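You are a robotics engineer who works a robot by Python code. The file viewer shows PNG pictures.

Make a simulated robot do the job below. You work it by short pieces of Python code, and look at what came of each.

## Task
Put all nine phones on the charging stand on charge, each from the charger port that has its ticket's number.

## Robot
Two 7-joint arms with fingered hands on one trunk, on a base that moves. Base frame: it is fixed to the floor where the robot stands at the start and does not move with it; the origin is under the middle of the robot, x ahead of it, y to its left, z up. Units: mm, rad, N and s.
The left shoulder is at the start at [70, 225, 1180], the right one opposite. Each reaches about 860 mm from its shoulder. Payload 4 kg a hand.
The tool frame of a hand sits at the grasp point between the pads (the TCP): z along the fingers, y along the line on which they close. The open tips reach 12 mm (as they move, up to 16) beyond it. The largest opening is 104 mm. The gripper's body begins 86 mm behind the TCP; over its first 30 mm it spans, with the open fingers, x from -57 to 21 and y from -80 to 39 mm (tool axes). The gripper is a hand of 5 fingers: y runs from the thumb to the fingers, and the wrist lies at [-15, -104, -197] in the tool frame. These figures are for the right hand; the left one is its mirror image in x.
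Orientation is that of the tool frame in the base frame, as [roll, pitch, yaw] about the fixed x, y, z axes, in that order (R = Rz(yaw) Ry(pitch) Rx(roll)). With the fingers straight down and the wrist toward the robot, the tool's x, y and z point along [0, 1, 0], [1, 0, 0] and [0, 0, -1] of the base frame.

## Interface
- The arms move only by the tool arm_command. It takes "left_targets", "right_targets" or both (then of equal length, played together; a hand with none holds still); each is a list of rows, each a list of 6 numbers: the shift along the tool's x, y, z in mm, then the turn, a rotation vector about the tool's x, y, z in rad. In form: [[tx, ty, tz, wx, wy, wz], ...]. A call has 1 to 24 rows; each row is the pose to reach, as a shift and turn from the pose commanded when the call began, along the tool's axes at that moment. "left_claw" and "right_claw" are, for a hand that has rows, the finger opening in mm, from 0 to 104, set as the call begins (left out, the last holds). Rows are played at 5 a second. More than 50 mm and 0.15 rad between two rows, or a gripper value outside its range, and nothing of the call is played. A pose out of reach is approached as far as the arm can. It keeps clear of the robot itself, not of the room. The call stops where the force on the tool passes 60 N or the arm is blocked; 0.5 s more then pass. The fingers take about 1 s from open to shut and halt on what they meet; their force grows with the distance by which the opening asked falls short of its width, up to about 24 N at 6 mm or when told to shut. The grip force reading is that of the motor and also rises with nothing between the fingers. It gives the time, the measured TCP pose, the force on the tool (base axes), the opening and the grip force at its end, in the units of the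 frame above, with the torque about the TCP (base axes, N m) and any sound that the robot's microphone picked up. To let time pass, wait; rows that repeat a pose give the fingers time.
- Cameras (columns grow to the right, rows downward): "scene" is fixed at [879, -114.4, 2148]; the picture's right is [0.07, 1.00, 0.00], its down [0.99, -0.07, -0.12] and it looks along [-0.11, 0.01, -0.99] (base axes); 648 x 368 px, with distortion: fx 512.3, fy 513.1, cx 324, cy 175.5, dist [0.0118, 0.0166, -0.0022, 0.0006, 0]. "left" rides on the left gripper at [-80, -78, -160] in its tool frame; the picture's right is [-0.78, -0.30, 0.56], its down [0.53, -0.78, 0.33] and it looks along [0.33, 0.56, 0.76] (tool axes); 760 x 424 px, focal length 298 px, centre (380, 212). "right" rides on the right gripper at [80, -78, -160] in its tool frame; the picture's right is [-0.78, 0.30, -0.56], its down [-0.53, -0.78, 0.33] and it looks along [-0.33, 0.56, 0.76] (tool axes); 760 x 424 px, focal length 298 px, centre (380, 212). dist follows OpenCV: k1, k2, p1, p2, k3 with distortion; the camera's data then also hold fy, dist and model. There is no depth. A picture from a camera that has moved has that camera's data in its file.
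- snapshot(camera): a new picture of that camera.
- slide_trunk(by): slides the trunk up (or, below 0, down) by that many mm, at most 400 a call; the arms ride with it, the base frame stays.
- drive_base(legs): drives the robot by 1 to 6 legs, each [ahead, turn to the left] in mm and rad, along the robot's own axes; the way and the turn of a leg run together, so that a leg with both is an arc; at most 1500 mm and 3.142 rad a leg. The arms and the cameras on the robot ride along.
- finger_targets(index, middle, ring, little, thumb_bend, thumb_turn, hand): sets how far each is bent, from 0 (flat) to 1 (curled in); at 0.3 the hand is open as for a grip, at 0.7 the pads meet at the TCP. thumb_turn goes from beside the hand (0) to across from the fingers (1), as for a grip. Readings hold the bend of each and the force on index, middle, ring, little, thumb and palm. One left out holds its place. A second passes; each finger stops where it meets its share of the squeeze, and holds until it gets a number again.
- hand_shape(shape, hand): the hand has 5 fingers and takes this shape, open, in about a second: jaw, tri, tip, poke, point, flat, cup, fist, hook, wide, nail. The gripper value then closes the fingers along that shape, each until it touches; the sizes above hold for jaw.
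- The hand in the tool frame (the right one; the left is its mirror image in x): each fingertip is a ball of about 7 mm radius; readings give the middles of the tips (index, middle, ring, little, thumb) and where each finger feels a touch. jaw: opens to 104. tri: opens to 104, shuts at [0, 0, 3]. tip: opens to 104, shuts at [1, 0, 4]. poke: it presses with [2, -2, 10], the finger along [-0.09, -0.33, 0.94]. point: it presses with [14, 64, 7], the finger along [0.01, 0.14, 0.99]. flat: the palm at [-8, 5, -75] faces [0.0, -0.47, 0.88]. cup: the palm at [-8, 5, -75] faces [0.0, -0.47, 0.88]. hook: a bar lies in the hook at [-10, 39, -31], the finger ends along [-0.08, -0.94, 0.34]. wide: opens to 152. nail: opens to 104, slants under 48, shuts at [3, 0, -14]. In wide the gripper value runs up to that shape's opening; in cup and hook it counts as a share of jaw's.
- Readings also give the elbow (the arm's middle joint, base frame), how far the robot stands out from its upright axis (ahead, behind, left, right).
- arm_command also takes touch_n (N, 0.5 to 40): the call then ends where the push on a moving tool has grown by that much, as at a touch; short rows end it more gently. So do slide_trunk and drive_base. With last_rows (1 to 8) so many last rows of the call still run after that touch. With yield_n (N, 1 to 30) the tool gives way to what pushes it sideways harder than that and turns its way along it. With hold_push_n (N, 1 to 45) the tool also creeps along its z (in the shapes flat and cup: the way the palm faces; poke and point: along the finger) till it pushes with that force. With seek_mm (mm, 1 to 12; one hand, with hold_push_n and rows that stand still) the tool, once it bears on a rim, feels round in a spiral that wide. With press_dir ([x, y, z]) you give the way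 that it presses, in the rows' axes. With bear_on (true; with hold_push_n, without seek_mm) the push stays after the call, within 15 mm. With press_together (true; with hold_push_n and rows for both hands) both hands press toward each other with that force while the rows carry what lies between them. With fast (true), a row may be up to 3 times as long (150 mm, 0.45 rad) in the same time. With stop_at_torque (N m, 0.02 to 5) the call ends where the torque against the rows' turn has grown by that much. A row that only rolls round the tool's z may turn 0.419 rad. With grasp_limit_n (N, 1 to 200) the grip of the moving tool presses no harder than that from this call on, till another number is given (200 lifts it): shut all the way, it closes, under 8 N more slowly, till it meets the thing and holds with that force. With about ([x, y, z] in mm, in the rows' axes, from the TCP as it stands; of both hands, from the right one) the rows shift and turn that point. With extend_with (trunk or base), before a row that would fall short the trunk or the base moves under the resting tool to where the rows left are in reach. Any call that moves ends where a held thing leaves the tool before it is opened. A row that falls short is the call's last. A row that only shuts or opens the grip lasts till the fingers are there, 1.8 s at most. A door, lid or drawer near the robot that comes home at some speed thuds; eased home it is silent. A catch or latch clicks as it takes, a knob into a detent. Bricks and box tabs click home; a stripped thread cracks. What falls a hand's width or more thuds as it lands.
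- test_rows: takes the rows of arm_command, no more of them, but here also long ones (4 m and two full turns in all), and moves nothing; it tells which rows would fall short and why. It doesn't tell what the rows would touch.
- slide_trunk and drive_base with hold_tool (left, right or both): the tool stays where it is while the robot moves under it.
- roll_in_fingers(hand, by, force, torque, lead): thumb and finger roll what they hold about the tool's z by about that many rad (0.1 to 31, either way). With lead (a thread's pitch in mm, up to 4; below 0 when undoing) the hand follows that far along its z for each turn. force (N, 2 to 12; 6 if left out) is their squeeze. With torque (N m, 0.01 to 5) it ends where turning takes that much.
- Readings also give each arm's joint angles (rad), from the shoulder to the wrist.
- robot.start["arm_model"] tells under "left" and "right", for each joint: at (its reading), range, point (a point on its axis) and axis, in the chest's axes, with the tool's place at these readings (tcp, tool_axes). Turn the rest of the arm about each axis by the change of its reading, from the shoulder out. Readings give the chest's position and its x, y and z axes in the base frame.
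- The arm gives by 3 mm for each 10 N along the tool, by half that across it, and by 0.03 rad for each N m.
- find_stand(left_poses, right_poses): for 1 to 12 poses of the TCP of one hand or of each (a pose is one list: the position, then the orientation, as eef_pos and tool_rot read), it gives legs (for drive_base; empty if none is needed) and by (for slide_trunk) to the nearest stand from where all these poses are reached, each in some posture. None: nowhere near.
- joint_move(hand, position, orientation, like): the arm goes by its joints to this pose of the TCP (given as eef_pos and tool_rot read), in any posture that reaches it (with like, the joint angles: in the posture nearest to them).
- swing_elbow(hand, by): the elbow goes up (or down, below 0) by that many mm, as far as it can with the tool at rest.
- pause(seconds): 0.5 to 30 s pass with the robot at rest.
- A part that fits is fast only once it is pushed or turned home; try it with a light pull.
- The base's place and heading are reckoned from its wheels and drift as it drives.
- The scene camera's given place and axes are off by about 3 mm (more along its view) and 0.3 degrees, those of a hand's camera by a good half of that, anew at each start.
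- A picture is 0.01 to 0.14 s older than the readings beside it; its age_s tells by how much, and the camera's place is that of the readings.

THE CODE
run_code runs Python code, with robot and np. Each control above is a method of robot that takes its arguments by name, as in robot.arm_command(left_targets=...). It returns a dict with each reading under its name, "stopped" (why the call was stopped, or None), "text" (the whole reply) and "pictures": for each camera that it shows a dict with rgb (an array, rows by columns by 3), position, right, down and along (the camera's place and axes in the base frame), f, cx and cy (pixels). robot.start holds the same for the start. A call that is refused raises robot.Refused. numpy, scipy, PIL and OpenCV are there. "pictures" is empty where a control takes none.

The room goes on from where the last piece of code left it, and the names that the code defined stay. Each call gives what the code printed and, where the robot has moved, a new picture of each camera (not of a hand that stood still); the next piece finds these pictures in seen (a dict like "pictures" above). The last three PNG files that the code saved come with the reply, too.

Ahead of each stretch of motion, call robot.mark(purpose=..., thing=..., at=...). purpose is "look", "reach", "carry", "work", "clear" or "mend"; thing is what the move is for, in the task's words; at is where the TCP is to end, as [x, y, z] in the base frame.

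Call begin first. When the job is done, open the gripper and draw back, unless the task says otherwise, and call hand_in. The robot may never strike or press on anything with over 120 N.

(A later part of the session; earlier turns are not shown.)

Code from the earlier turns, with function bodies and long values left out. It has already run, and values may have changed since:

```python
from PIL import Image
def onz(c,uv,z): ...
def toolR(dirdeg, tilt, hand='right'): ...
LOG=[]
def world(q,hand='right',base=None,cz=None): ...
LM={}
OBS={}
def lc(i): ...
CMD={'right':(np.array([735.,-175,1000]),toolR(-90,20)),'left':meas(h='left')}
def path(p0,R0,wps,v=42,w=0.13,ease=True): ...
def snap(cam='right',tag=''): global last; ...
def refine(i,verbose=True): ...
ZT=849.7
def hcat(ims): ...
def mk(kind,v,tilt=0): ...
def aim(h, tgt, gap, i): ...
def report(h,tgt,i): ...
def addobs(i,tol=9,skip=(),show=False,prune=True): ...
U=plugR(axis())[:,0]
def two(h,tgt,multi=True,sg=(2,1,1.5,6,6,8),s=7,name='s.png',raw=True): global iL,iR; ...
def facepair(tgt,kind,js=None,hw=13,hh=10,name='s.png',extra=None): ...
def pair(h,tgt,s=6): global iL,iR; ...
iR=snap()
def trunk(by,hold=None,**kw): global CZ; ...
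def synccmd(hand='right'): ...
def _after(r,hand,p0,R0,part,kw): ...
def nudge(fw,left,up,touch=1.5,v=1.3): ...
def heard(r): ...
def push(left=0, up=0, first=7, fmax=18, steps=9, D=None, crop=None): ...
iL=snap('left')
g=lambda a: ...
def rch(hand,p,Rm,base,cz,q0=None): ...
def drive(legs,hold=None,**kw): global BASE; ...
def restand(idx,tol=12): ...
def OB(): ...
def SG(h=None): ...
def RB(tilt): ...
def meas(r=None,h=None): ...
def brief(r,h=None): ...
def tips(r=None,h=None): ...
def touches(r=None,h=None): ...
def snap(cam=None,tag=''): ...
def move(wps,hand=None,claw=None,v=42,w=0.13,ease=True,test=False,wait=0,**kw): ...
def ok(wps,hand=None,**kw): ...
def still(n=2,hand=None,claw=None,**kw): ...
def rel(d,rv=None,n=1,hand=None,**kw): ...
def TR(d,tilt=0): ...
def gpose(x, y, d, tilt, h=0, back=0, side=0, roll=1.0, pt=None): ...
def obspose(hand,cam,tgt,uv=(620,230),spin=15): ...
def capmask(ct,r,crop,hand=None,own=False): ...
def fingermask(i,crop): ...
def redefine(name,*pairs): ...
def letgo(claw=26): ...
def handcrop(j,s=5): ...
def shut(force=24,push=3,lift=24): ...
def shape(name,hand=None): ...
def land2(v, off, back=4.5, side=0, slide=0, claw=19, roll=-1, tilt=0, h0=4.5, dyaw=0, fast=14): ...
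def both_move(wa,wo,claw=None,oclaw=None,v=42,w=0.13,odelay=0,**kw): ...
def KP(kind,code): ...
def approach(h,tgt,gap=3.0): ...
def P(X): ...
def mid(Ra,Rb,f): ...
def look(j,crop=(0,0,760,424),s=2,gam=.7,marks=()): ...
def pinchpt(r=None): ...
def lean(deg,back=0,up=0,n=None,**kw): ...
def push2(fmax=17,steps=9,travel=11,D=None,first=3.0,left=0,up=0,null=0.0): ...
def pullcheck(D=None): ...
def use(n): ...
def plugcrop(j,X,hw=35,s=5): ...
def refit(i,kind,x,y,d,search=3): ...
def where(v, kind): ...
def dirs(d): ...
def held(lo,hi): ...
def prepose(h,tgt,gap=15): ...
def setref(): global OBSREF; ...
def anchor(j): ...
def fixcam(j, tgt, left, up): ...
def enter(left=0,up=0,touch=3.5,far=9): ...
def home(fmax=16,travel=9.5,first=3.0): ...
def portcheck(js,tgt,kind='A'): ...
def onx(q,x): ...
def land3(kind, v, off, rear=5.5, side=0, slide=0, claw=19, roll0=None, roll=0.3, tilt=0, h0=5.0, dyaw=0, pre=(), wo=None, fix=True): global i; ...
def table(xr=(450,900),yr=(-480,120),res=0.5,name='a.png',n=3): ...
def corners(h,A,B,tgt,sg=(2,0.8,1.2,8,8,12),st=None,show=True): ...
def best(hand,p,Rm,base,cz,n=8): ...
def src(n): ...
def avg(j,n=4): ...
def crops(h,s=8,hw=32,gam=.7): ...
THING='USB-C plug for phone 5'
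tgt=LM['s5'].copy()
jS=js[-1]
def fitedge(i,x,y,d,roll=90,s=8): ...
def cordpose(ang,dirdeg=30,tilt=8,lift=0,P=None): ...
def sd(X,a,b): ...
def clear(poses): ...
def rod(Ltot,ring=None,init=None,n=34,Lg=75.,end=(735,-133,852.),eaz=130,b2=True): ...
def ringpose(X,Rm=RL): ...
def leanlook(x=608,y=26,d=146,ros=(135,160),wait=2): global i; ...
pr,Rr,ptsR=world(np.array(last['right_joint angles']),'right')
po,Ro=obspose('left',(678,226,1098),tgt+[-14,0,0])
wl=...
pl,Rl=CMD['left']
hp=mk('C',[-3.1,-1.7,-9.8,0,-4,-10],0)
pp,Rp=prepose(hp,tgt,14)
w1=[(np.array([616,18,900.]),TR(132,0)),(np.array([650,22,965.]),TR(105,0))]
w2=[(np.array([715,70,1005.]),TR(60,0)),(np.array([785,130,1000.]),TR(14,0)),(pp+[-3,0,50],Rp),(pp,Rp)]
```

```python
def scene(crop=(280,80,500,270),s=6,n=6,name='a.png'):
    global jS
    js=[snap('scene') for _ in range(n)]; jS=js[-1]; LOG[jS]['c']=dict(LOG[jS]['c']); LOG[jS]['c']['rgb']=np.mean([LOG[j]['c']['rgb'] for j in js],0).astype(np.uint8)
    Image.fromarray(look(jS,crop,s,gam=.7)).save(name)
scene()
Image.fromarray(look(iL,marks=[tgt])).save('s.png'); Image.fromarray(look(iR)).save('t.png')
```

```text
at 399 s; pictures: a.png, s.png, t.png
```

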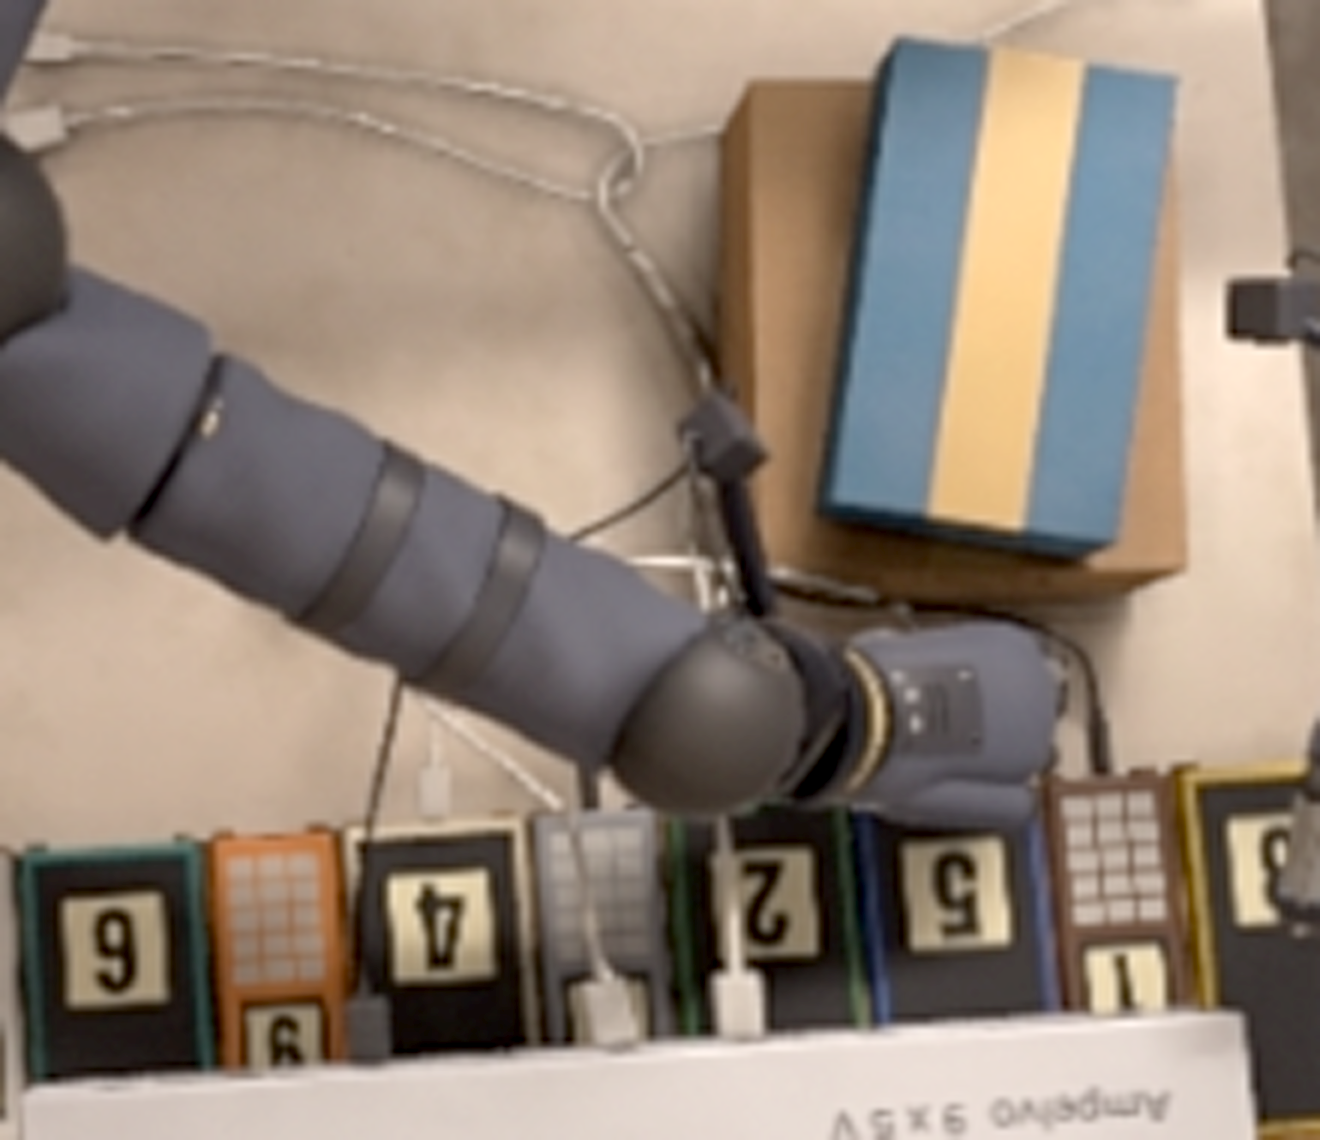

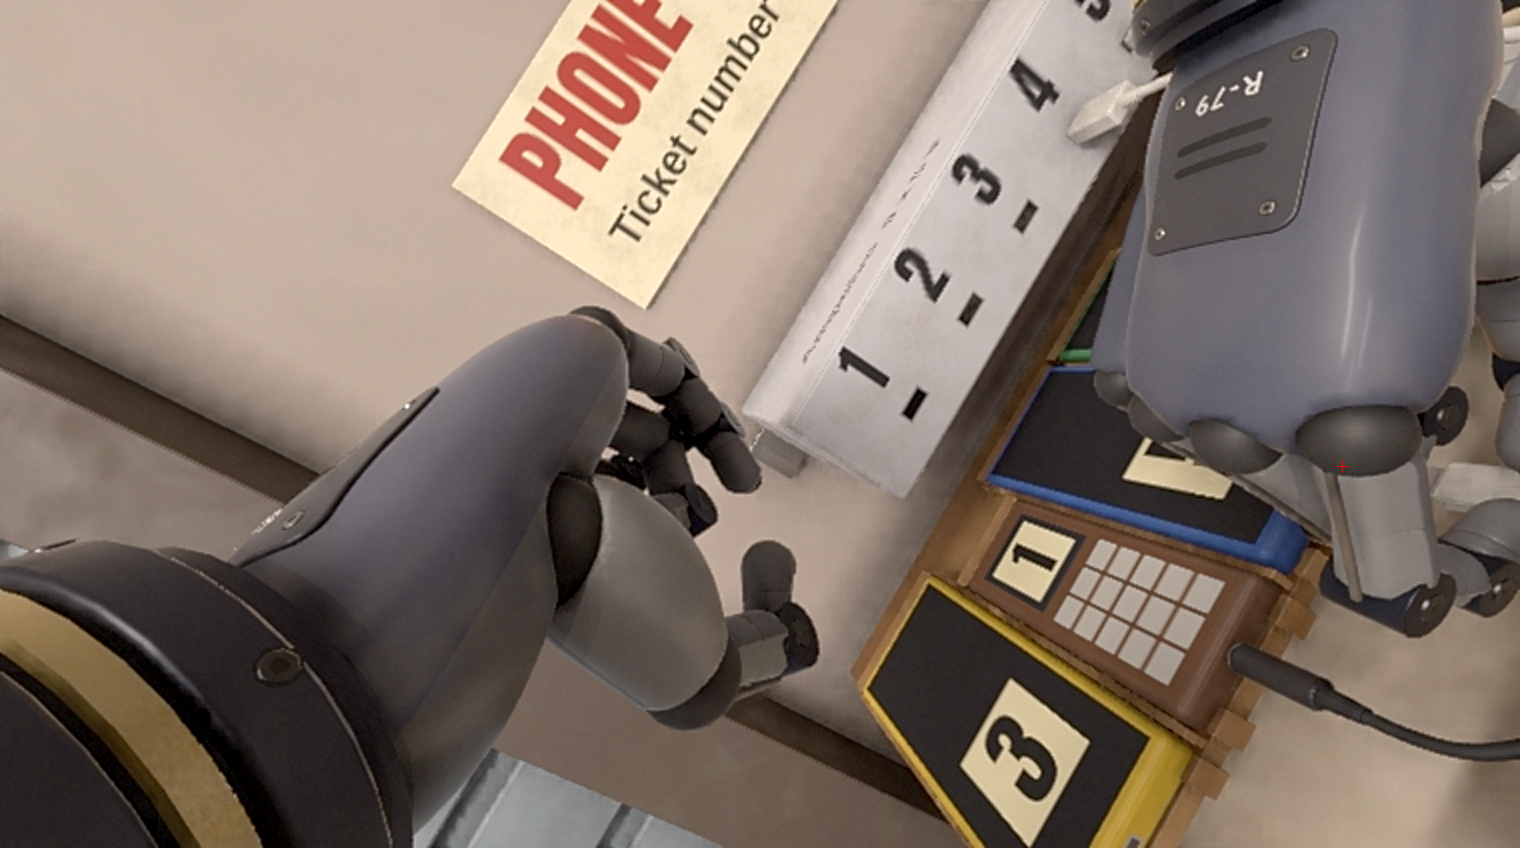

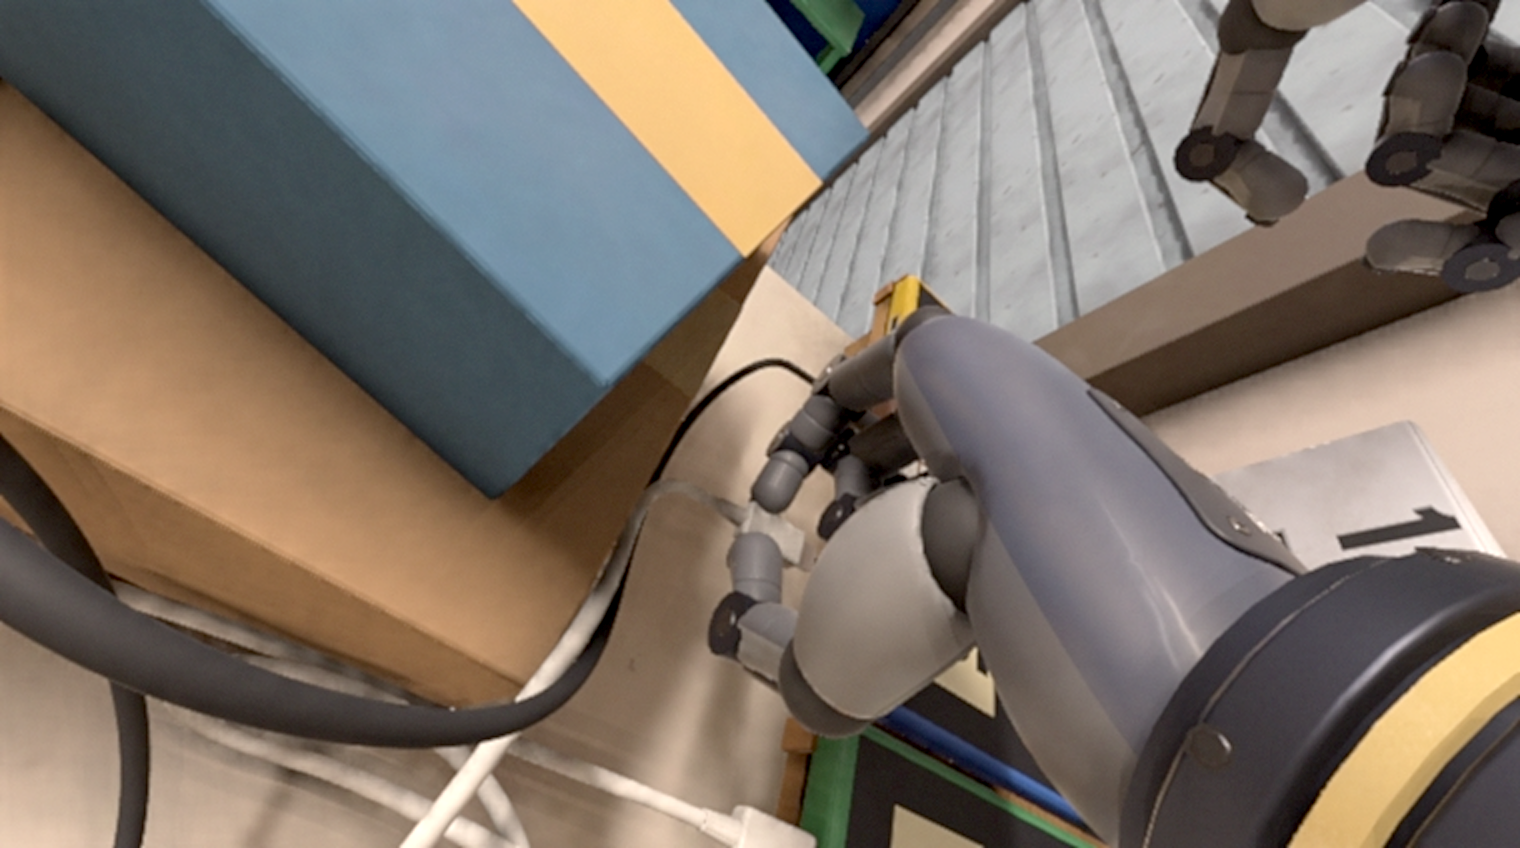

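```python
h=corners(hp,{'RL':(168,78),'RR':(120,196,1.5),'FL':(372,203),'FR':(348,326),'TL':(414,256,2)},{'FL':(514,270,1.2),'FR':(588,140)},tgt,sg=(2,1,1.5,6,6,10),st=3)
print(tgt,[k for k in OBS if k[1]=='s5'])
facepair(tgt,'C',js=[384,468,469],hw=10,hh=9)
```

```text
corners [-1.99 -1.42 -9.61  0.89  0.14 -3.92] tool shift [-1.16 -1.19 -1.32] tip [-18.73  -1.16  -9.65] res 0.6
tip vs socket (in,left,up) [-14.9  -0.4  -4.6] roll,pitch-up,yaw [1.4 2.2 0.6]
[844.46 152.53 906.59] [(34, 's5'), (35, 's5'), (40, 's5'), (36, 's5'), (37, 's5'), (38, 's5'), (43, 's5'), (45, 's5'), (46, 's5'), (47, 's5'), (52, 's5'), (54, 's5'), (60, 's5'), (62, 's5'), (64, 's5'), (66, 's5'), (68, 's5'), (70, 's5'), (71, 's5'), (72, 's5'), (73, 's5'), (78, 's5'), (83, 's5'), (85, 's5'), (87, 's5'), (89, 's5'), (99, 's5'), (101, 's5'), (111, 's5'), (117, 's5'), (119, 's5'), (121, 's5'), (139, 's5'), (141, 's5'), (143, 's5'), (145, 's5'), (163, 's5'), (165, 's5'), (167, 's5'), (256, 's5')]
at 399 s; pictures: o.png, s.png
```

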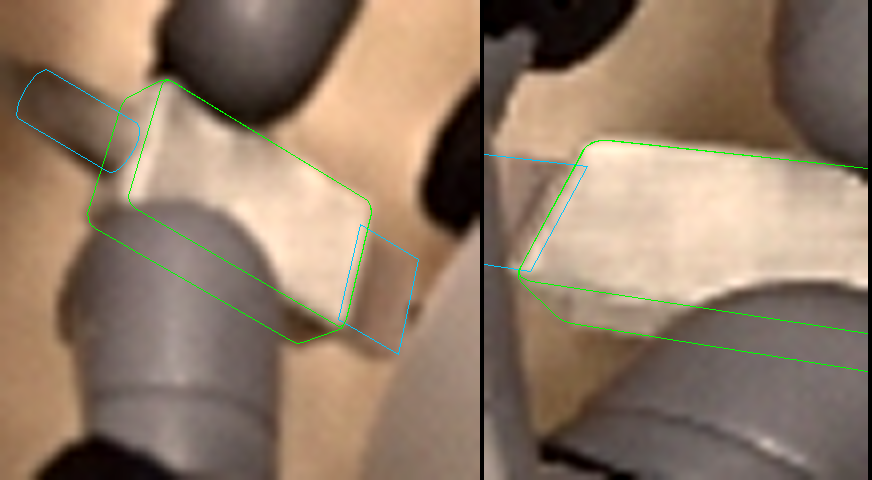

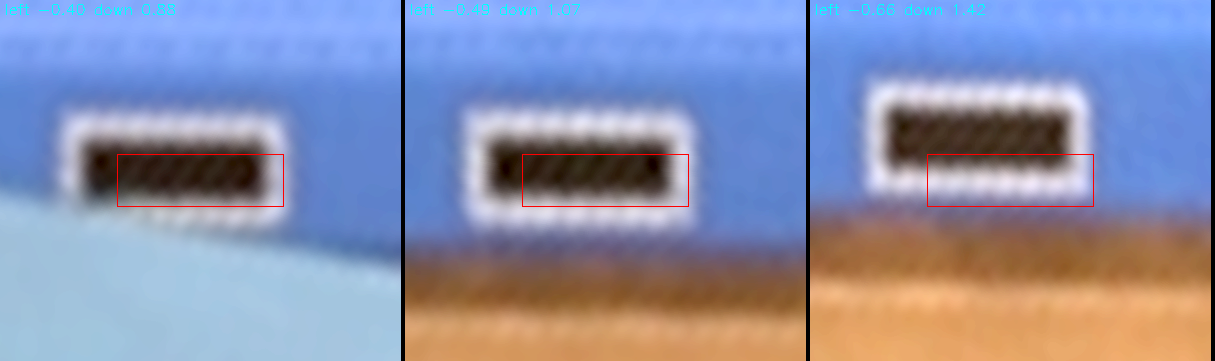

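```python
tgt=np.array([845.2,153.4,906.6]); robot.mark(purpose='work',thing='plug into phone 5',at=[833,155,899])
p_,R_=aim(h,tgt+[0,0,.4],4.0,iR); pl,Rl=CMD['left']
r=both_move([(p_-3*U,R_),(p_,R_)],[(pl-[30,8,16],Rl)],v=7,w=.07,touch_n=2.5); tips()
OBSREF=468; pair(h,tgt); print([k[1] for k in OBS if k[0]==iL],LOG[iL]['pn'])
```

```text
r t 401.1  pos [822.3, 156.2, 899.9] F [0.1, -0.5, -0.7] w 5.6 ff 17.4 18.0
l t 401.1  pos [861.6, 249.8, 1018.5] F [-0.4, -0.1, -0.7] w 18.4 ff 0.1 0.0
tips [  4.4   9.6 -13.2] [  3.3 -13.4 -14.5]
tool [823.62 157.75 899.27] cmd [822.3  156.45 902.56]
tip vs socket (in,left,up) [-2.9  2.1  2.2] roll,pitch-up,yaw [-0.2  0.2 -0.3]
['p1', 'p2', 'p3', 't1', 's3'] [ 0.39 -0.06 -0.5   0.    0.    0.  ]
at 401 s; pictures: scene, right, left, s.png
```

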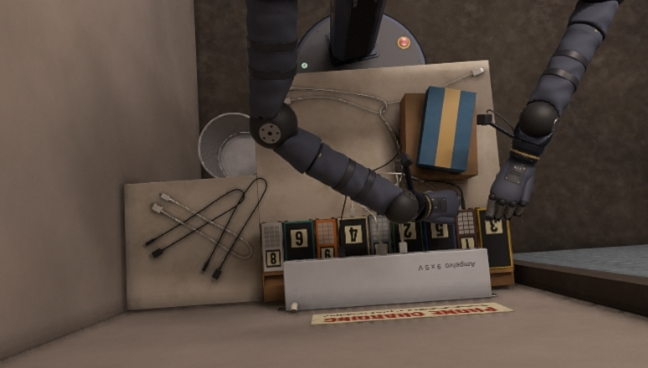

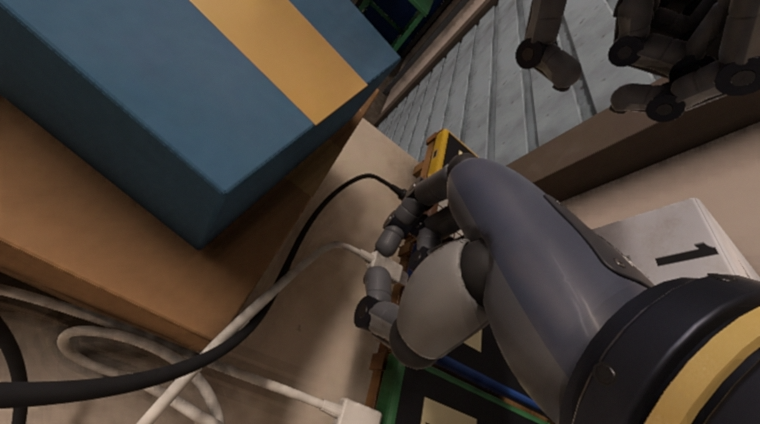

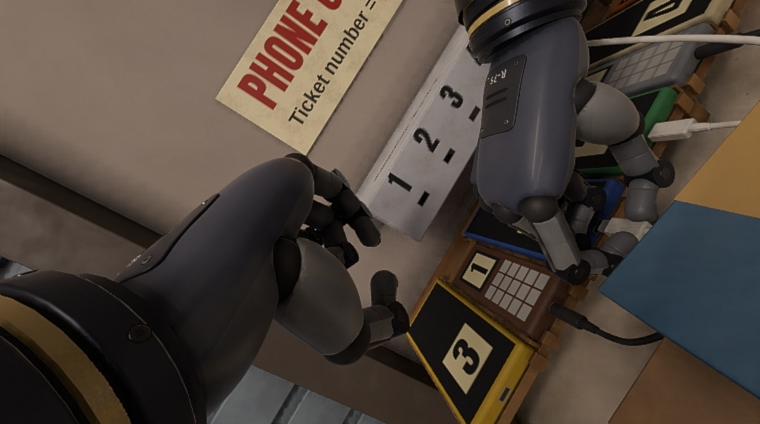

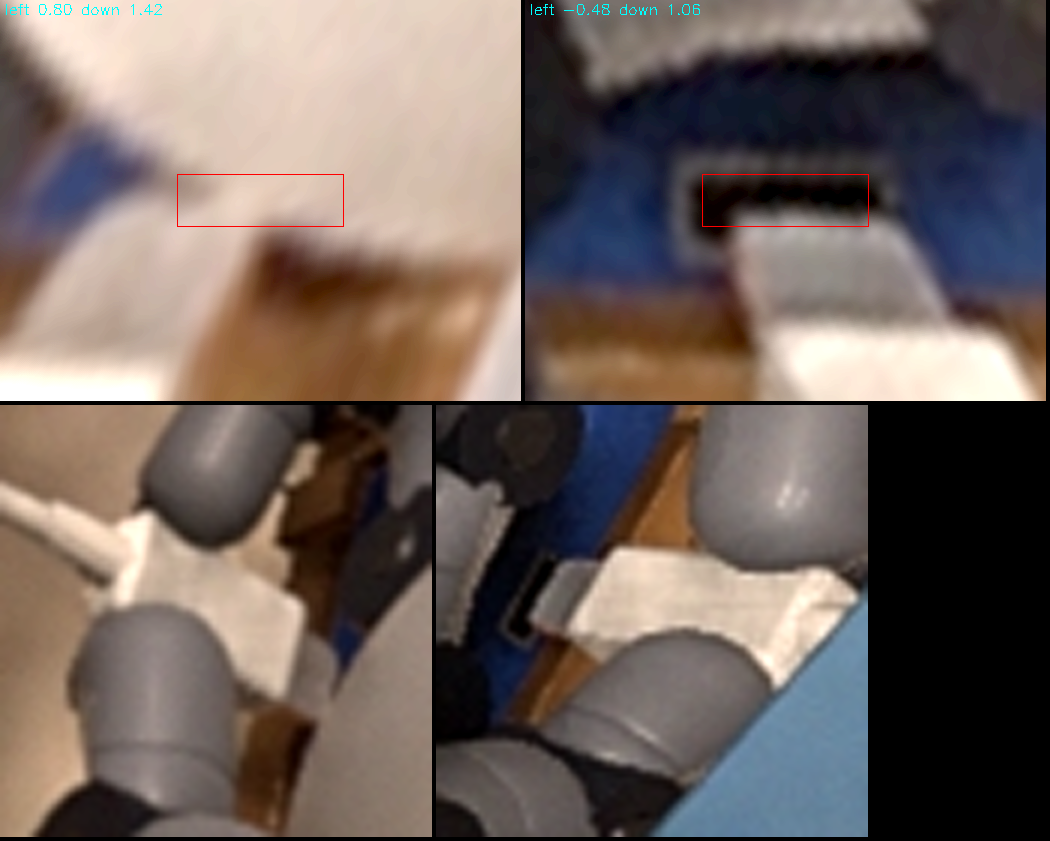

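```python
r=nudge(2.6,-0.1,-1.6,touch=1.5); pair(h,tgt)
```

```text
r t 401.9  pos [825.1, 155.8, 899.2] F [0.0, -1.2, -0.9] w 5.6 ff 17.4 17.7
tips [  4.4   9.6 -13.2] [  3.3 -13.4 -14.5]
tool [825.07 157.78 897.61] cmd [824.9  156.33 900.96]
tip vs socket (in,left,up) [-1.5  2.1  0.6] roll,pitch-up,yaw [-0.3  0.2 -0.3]
at 402 s; pictures: scene, s.png
```

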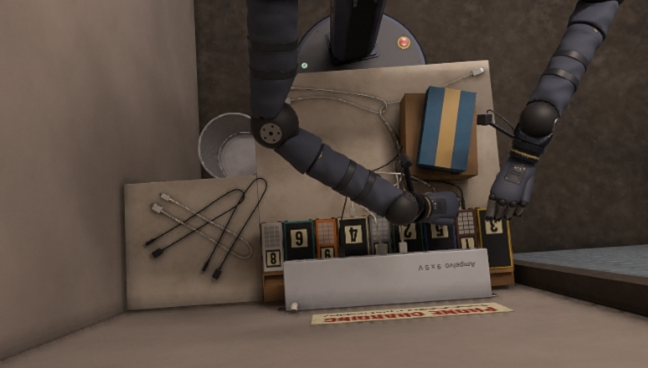

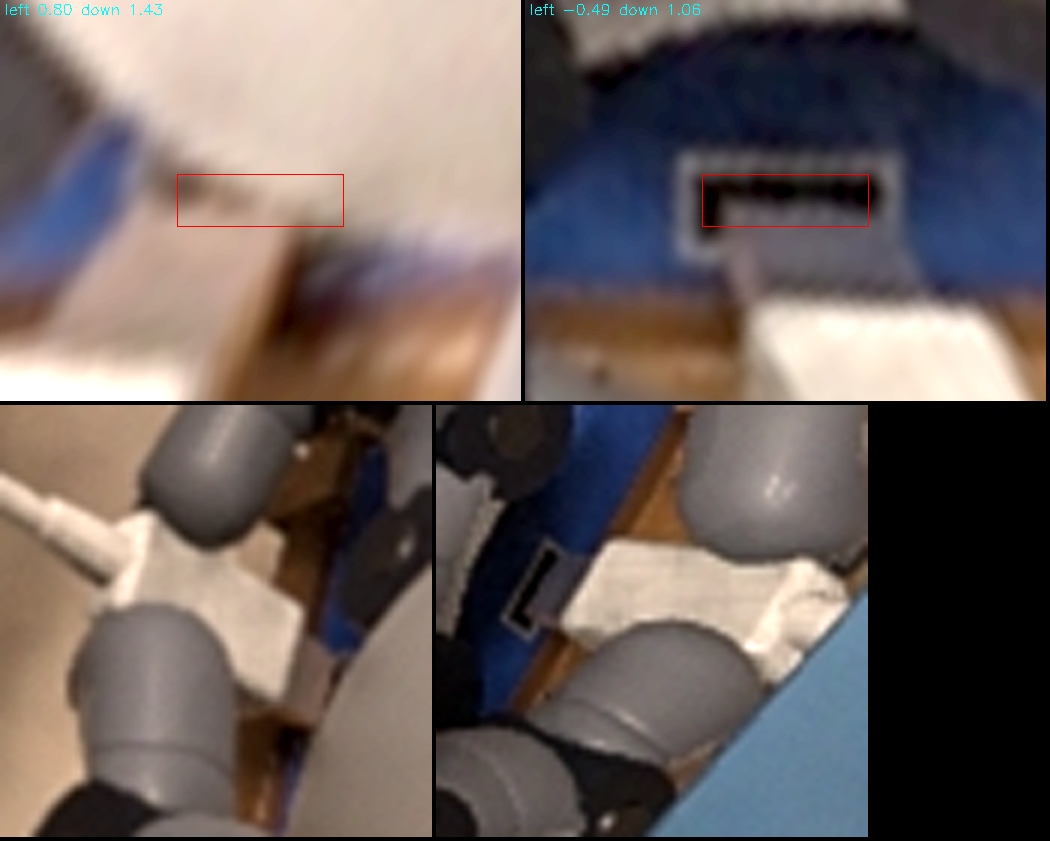

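```python
r=enter(-0.15,-0.7,touch=3.0,far=7); pair(h,tgt)
```

```text
r t 403.6 stopped in row 5 touch pos [827.3, 156.6, 898.3] F [-0.3, -0.3, -0.3] w 5.6 ff 17.1 17.2
tips [  4.4   9.6 -13.2] [  3.3 -13.4 -14.5]
in 2.2
tool [827.89 158.61 896.84] cmd [827.3  156.15 900.26]
tip vs socket (in,left,up) [ 1.4  2.9 -0.2] roll,pitch-up,yaw [-0.1  0.1 -0.3]
at 404 s; pictures: scene, s.png
```

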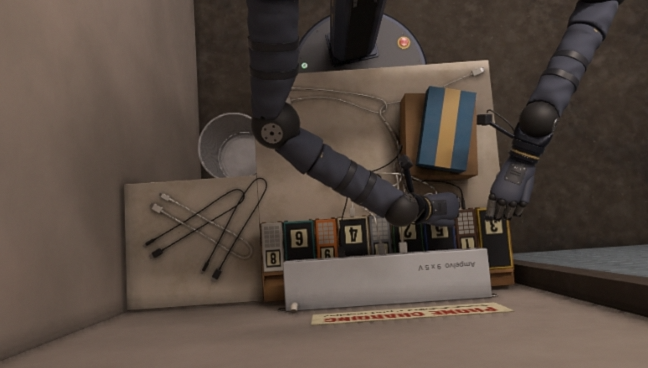

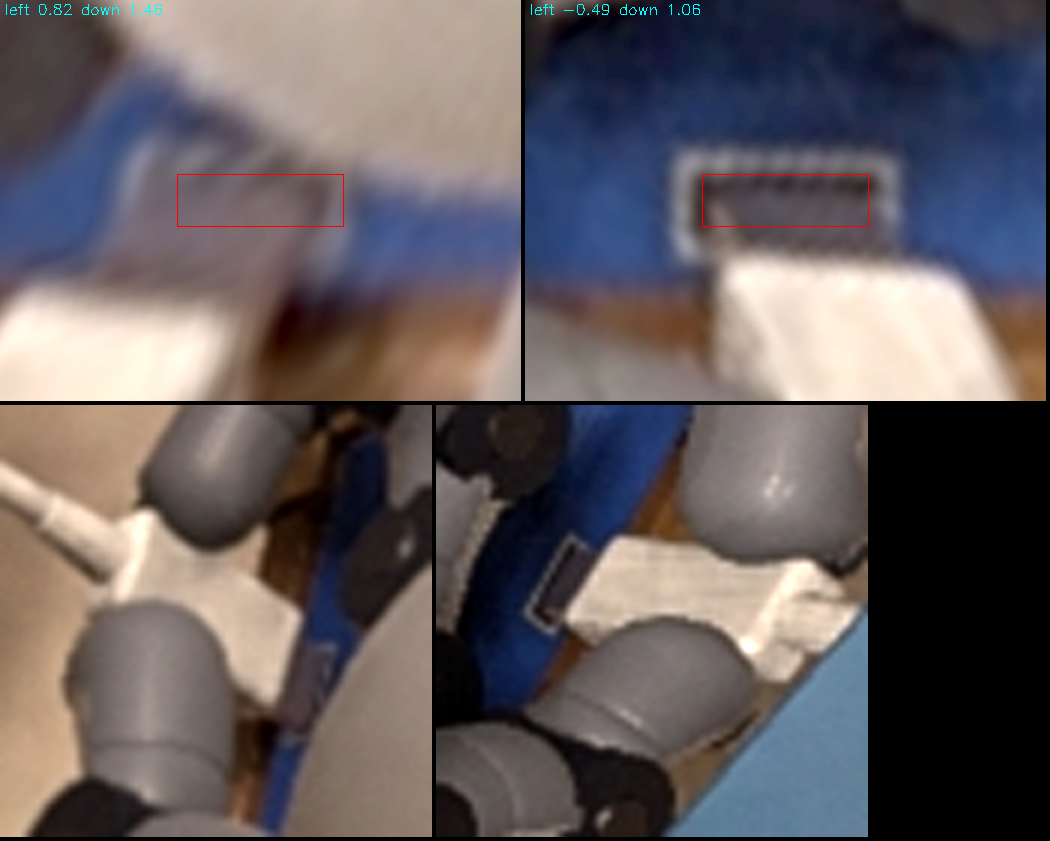

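```python
got=push2(fmax=15,steps=7,travel=9,first=2.8,left=-0.5,up=0); pair(h,tgt)
```

```text
r t 404.2  pos [827.9, 155.4, 897.4] F [-4.2, -0.8, 0.8] w 6.0 ff 16.7 17.3
r t 404.8  pos [829.2, 155.6, 898.0] F [-6.9, 0.5, 0.7] w 6.3 ff 16.5 16.9
r t 405.3  pos [831.6, 157.1, 896.8] F [-8.1, 0.1, 0.5] w 6.4 ff 17.1 17.0
r t 405.9  pos [832.7, 156.2, 898.7] F [-8.8, -0.3, 1.3] w 6.3 ff 16.6 16.6
r t 406.5  pos [835.3, 156.9, 897.9] F [-9.1, -0.5, 0.4] w 6.4 ff 16.6 17.7
['heard: snap'] in 8.0
travel 8.0
tips [  4.9   8.1 -13.7] [  5.6 -13.4 -14.8]
touch [(0, [2.9, 4.2, -9.5], [832, 161, 908]), (4, [4.2, -8.8, -10.7], [831, 148, 908])]
tool [835.93 157.37 897.72] cmd [840.5  155.57 900.26]
tip vs socket (in,left,up) [9.4 1.8 0.7] roll,pitch-up,yaw [-0.3  0.2 -0.2]
at 407 s; pictures: scene, right, t.png, s.png
```

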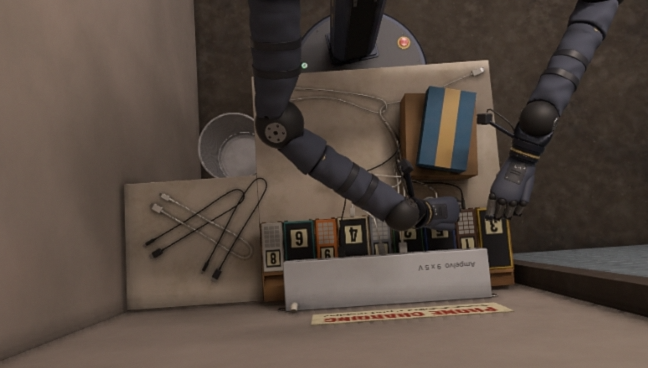

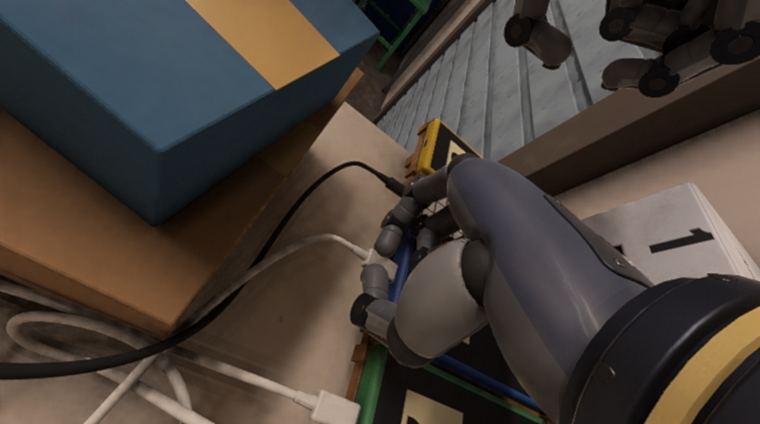

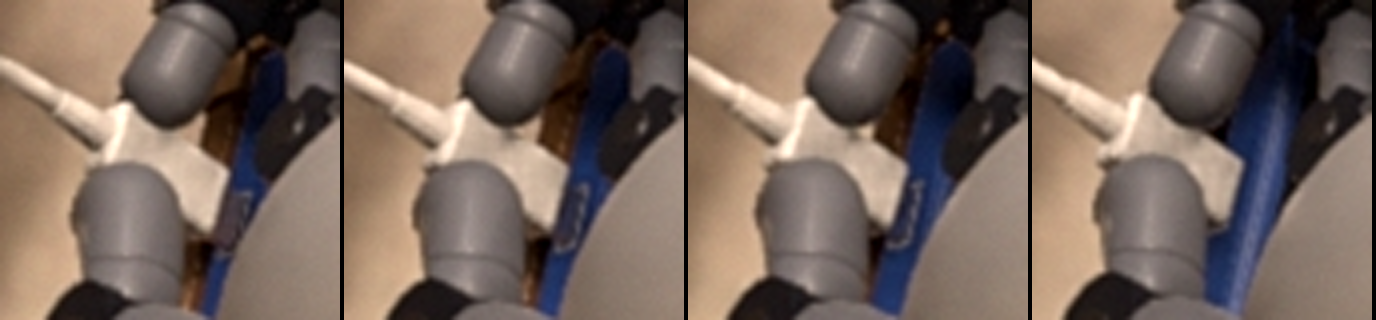

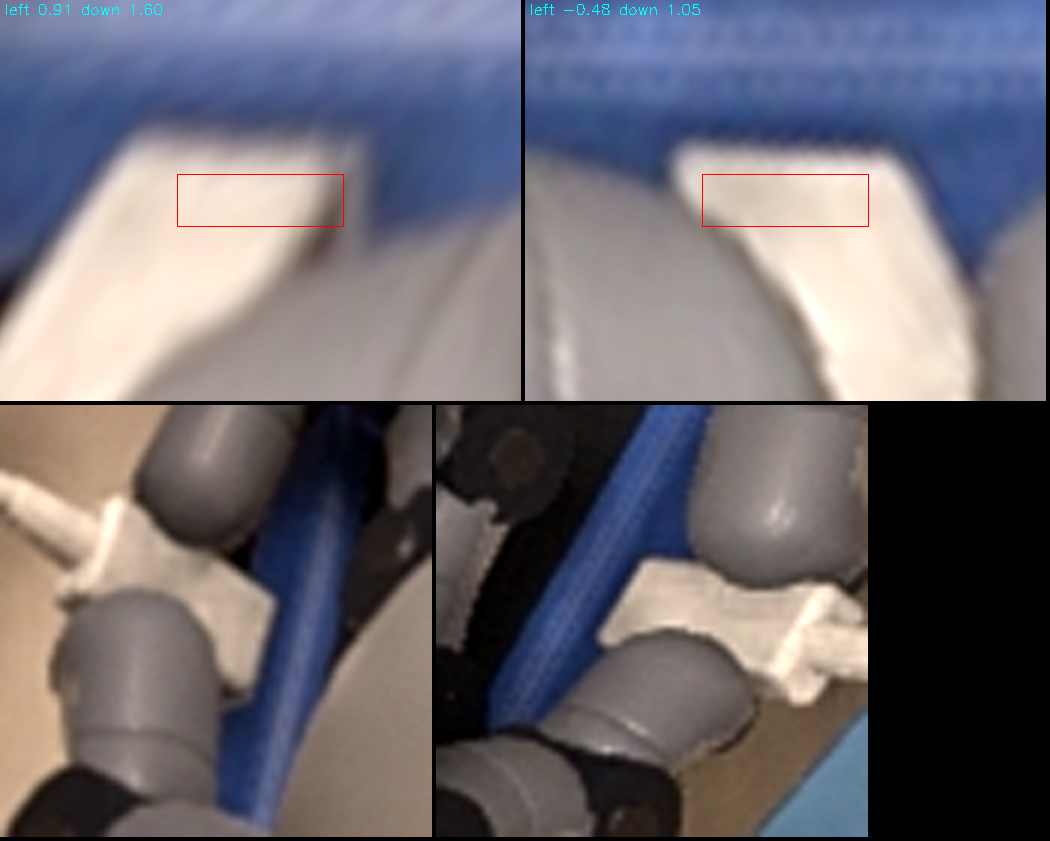

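```python
r=pullcheck(); 
if np.array(r['right_force'])@U>1.2:
    r=letgo(17); use('s5'); p0,R0=CMD['right']
    THING='USB-A plug of the cable for phone 1'; tgt=LM['p1'].copy(); DEST=[901,188,988]
    robot.mark(purpose='reach',thing=THING,at=[740,-130,845])
    w=[(p0+[-5,0,22],R0),(p0+[-14,-8,85],R0),(np.array([790,30,1045.]),TR(-10,10)),(np.array([770,-110,1010.]),TR(-35,20))]
    po,Ro=obspose('left',(705,tgt[1]+66,1100),tgt+[-16,0,0])
    if ok(w) and ok([(po,Ro)],'left'):
        r=both_move(w,[(po,Ro)],odelay=1,v=38)
        i=snap(); addobs(i); refine(i); Image.fromarray(look(i)).save('s.png'); scene()
```

```text
r t 408.2  pos [832.9, 154.7, 898.4] F [3.0, -0.8, -0.2] w 6.3 ff 16.8 17.5
pull 3.0 []
r t 409.6  pos [832.3, 155.8, 898.1] F [0.5, 0.6, -0.1] w 16.9 ff 0.1 0.0
r t 412.4  pos [768.7, -111.2, 1007.3] F [-0.9, 0.6, 0.7] w 17.3 ff 0.0 0.1
l t 412.4  pos [895.1, 299.7, 1097.2] F [0.6, -0.9, -0.5] w 18.4 ff 0.1 0.0
pic 493 ['p2', 'p3', 's8', 's9', 't5'] shift [0.6 1.7 1.1] rot [ 1.7  0.1 -2.8] rms 0.26
at 412 s; pictures: scene, right, left, s.png, a.png
```

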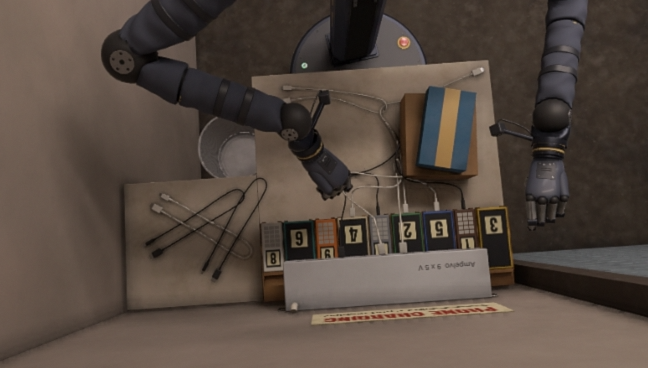

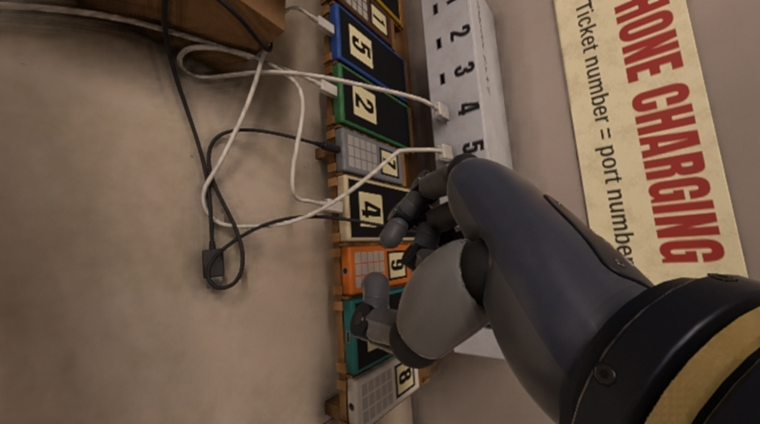

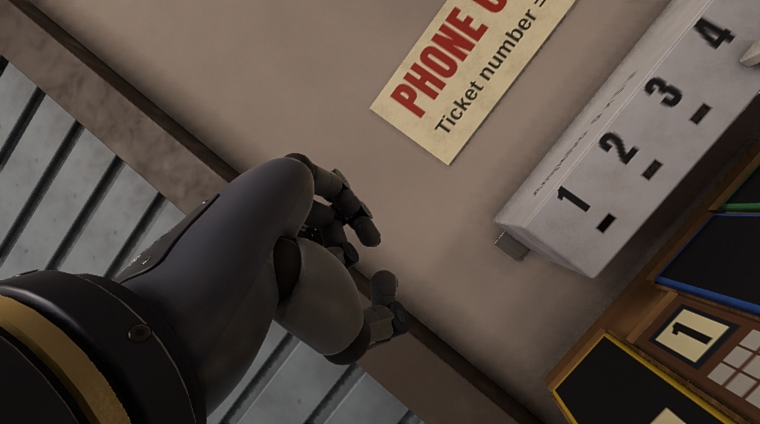

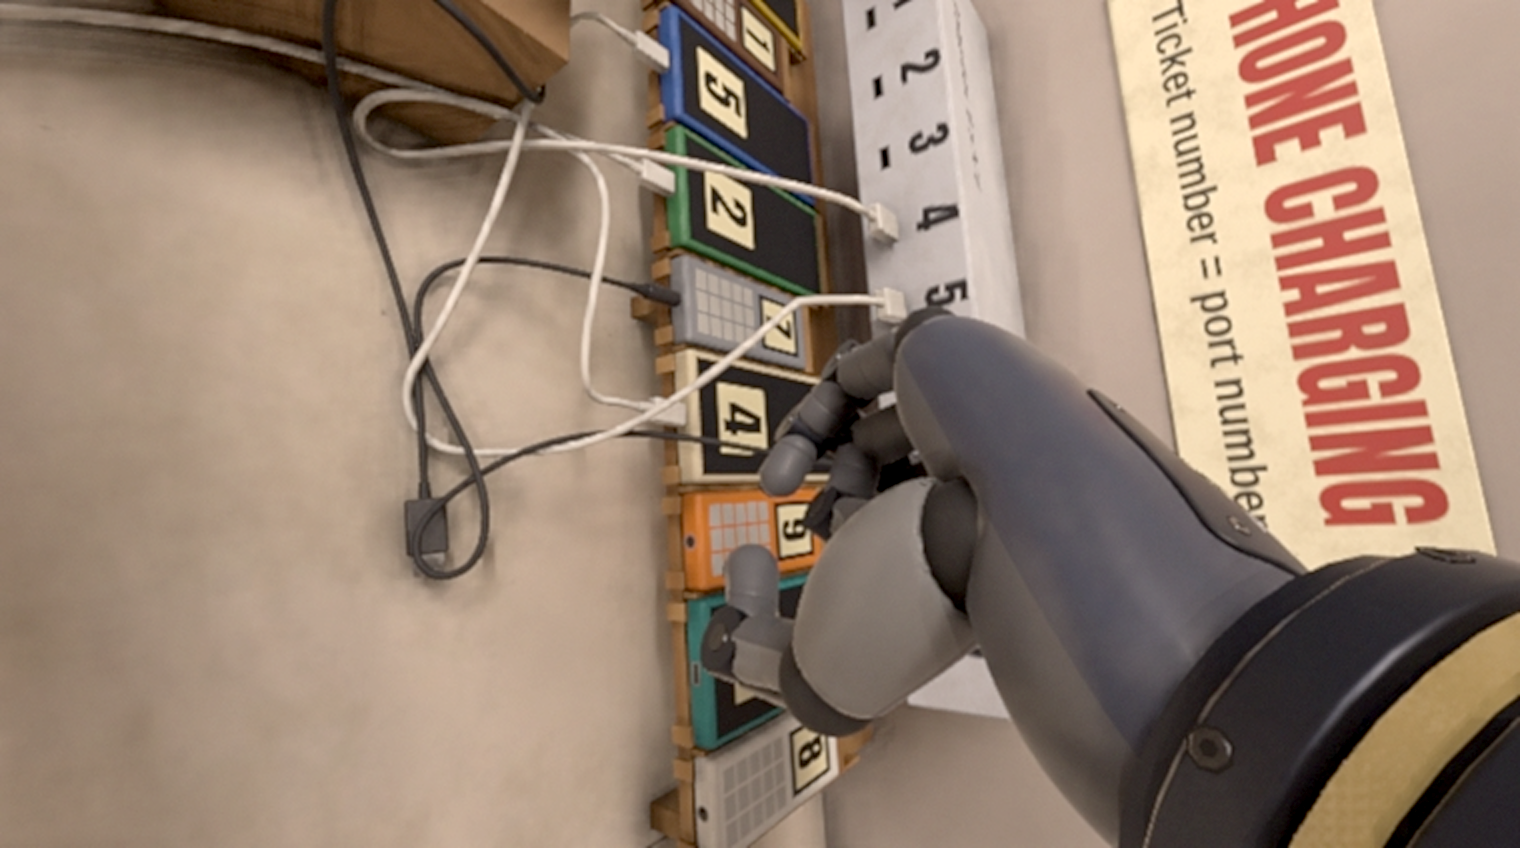

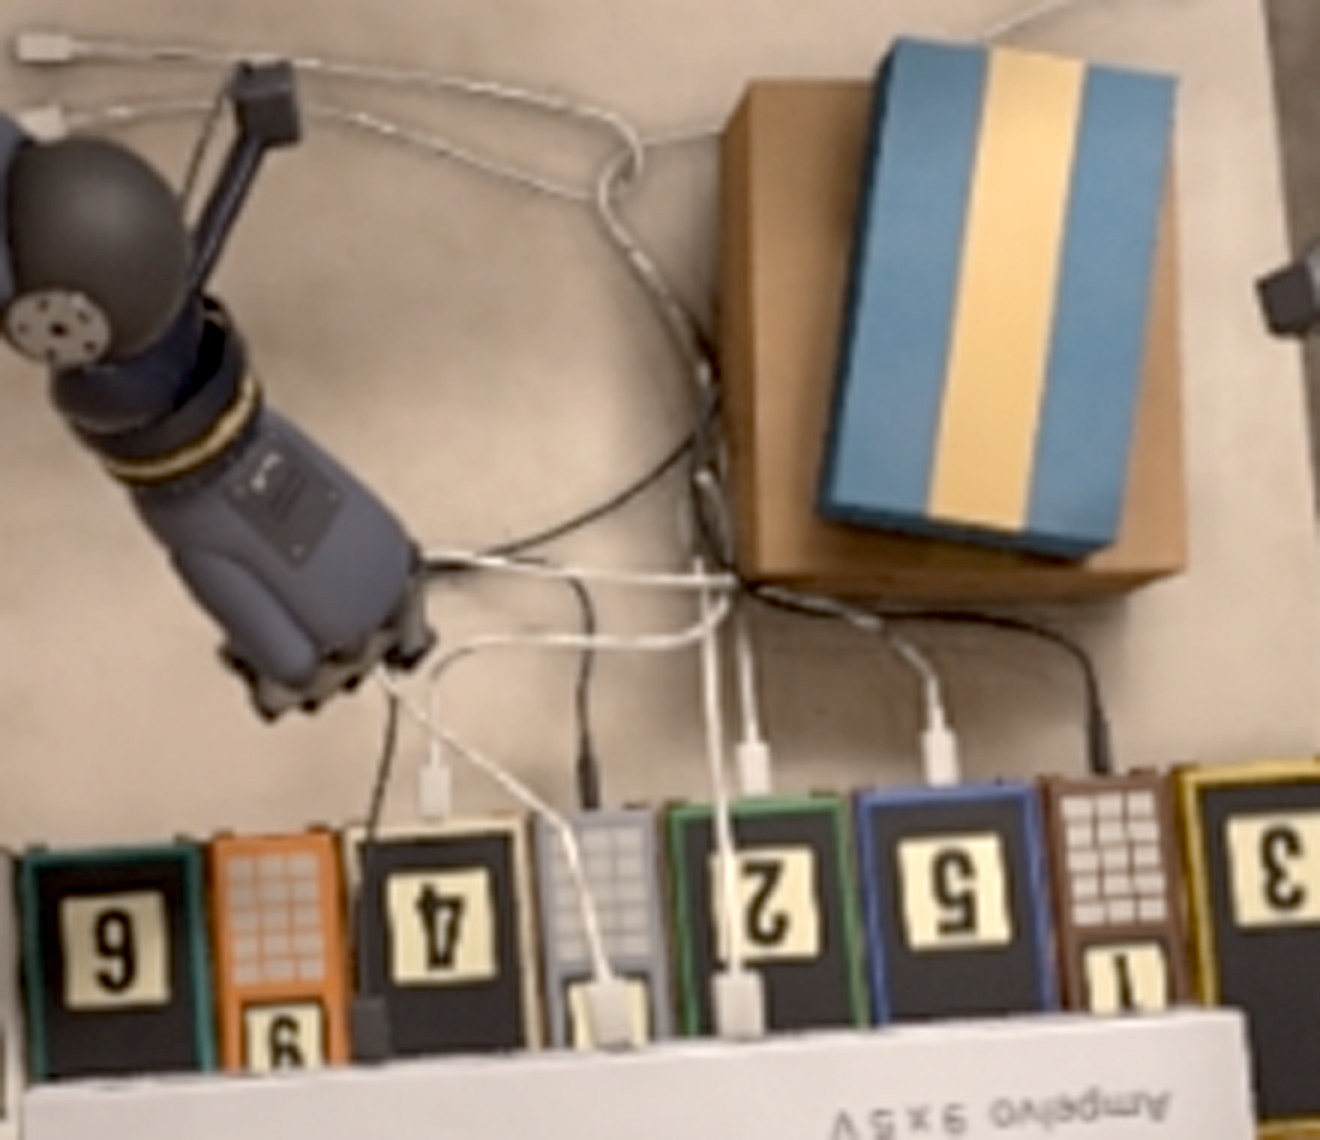

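```python
avg(i,5); WHITE=False; c=lc(i)
a=onz(c,(425/2,498/2),ZT+7); b=onz(c,(428/2,553/2),ZT+7); m=(a+b)/2; print(a,b)
v,off,im=refit(i,'A',m[0],m[1],np.degrees(np.arctan2(*(b-a)[[1,0]])),search=2)
Image.fromarray(hcat([look(i,(180,150,330,310),6,gam=.55),im])).save('s.png')
Image.fromarray(look(469,(0,0,760,424),1)).save('t.png') if False else None
```

```text
diff 8.54
[735.39 -88.11 856.7 ] [ 736.55 -111.44  856.7 ]
plug [737.24 -99.61 -86.56] off [-1.23  1.03 -3.72]
at 412 s; pictures: s.png
```

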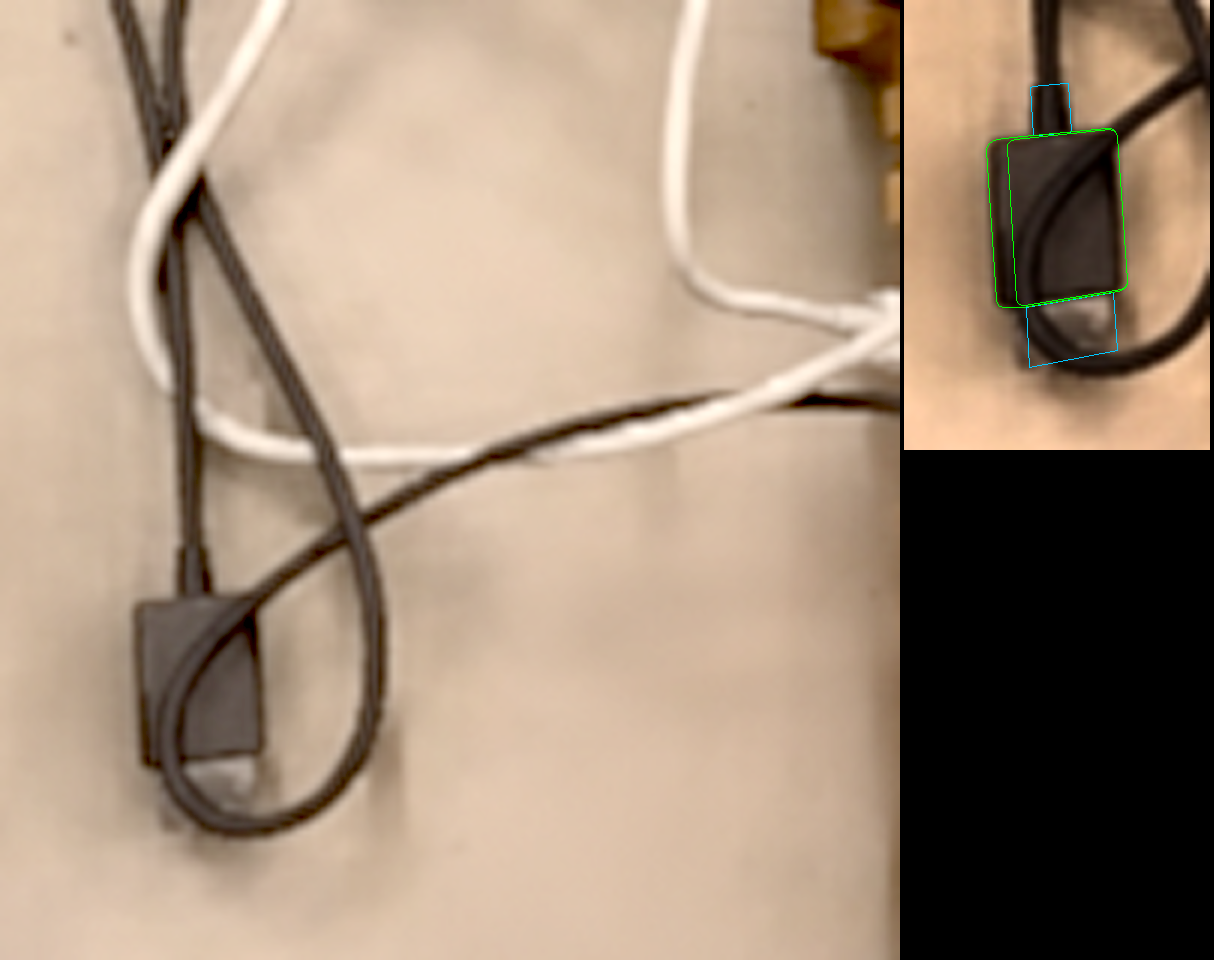

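```python
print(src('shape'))
robot.mark(purpose='work',thing='slide the USB-A plug for phone 1 out from under the other cord',at=[675,-148,868])
r=shape('poke'); print(last['right_fingertips'])
T_=np.array(last['right_fingertips']); PK=T_[0].copy()
def pokepose(x,y,zc,d=-60,tilt=8,roll=30): return gpose(x,y,d,tilt,h=zc,roll=roll,pt=PK)
pk,Rk=pokepose(732,-92.5,15)
print([(pk+Rk@t_-[0,0,ZT]).round().tolist() for t_ in T_],(pk+Rk@[80,-78,-160]).round(),(pk+Rk@[-15,-104,-197]).round(),Rk@[-.09,-.33,.94])
print(ok([(pk+[0,0,60],Rk),(pk,Rk),pokepose(672,-150,15)]))
```

```text
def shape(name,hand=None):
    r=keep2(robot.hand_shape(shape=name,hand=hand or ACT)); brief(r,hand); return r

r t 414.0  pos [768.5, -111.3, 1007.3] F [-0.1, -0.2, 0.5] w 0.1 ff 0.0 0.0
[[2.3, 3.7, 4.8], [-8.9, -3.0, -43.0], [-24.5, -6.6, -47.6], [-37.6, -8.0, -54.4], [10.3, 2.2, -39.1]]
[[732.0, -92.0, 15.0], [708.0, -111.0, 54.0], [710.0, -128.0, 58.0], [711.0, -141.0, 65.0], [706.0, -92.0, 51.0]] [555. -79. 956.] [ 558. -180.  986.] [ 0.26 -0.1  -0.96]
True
at 414 s; pictures: scene, right
```

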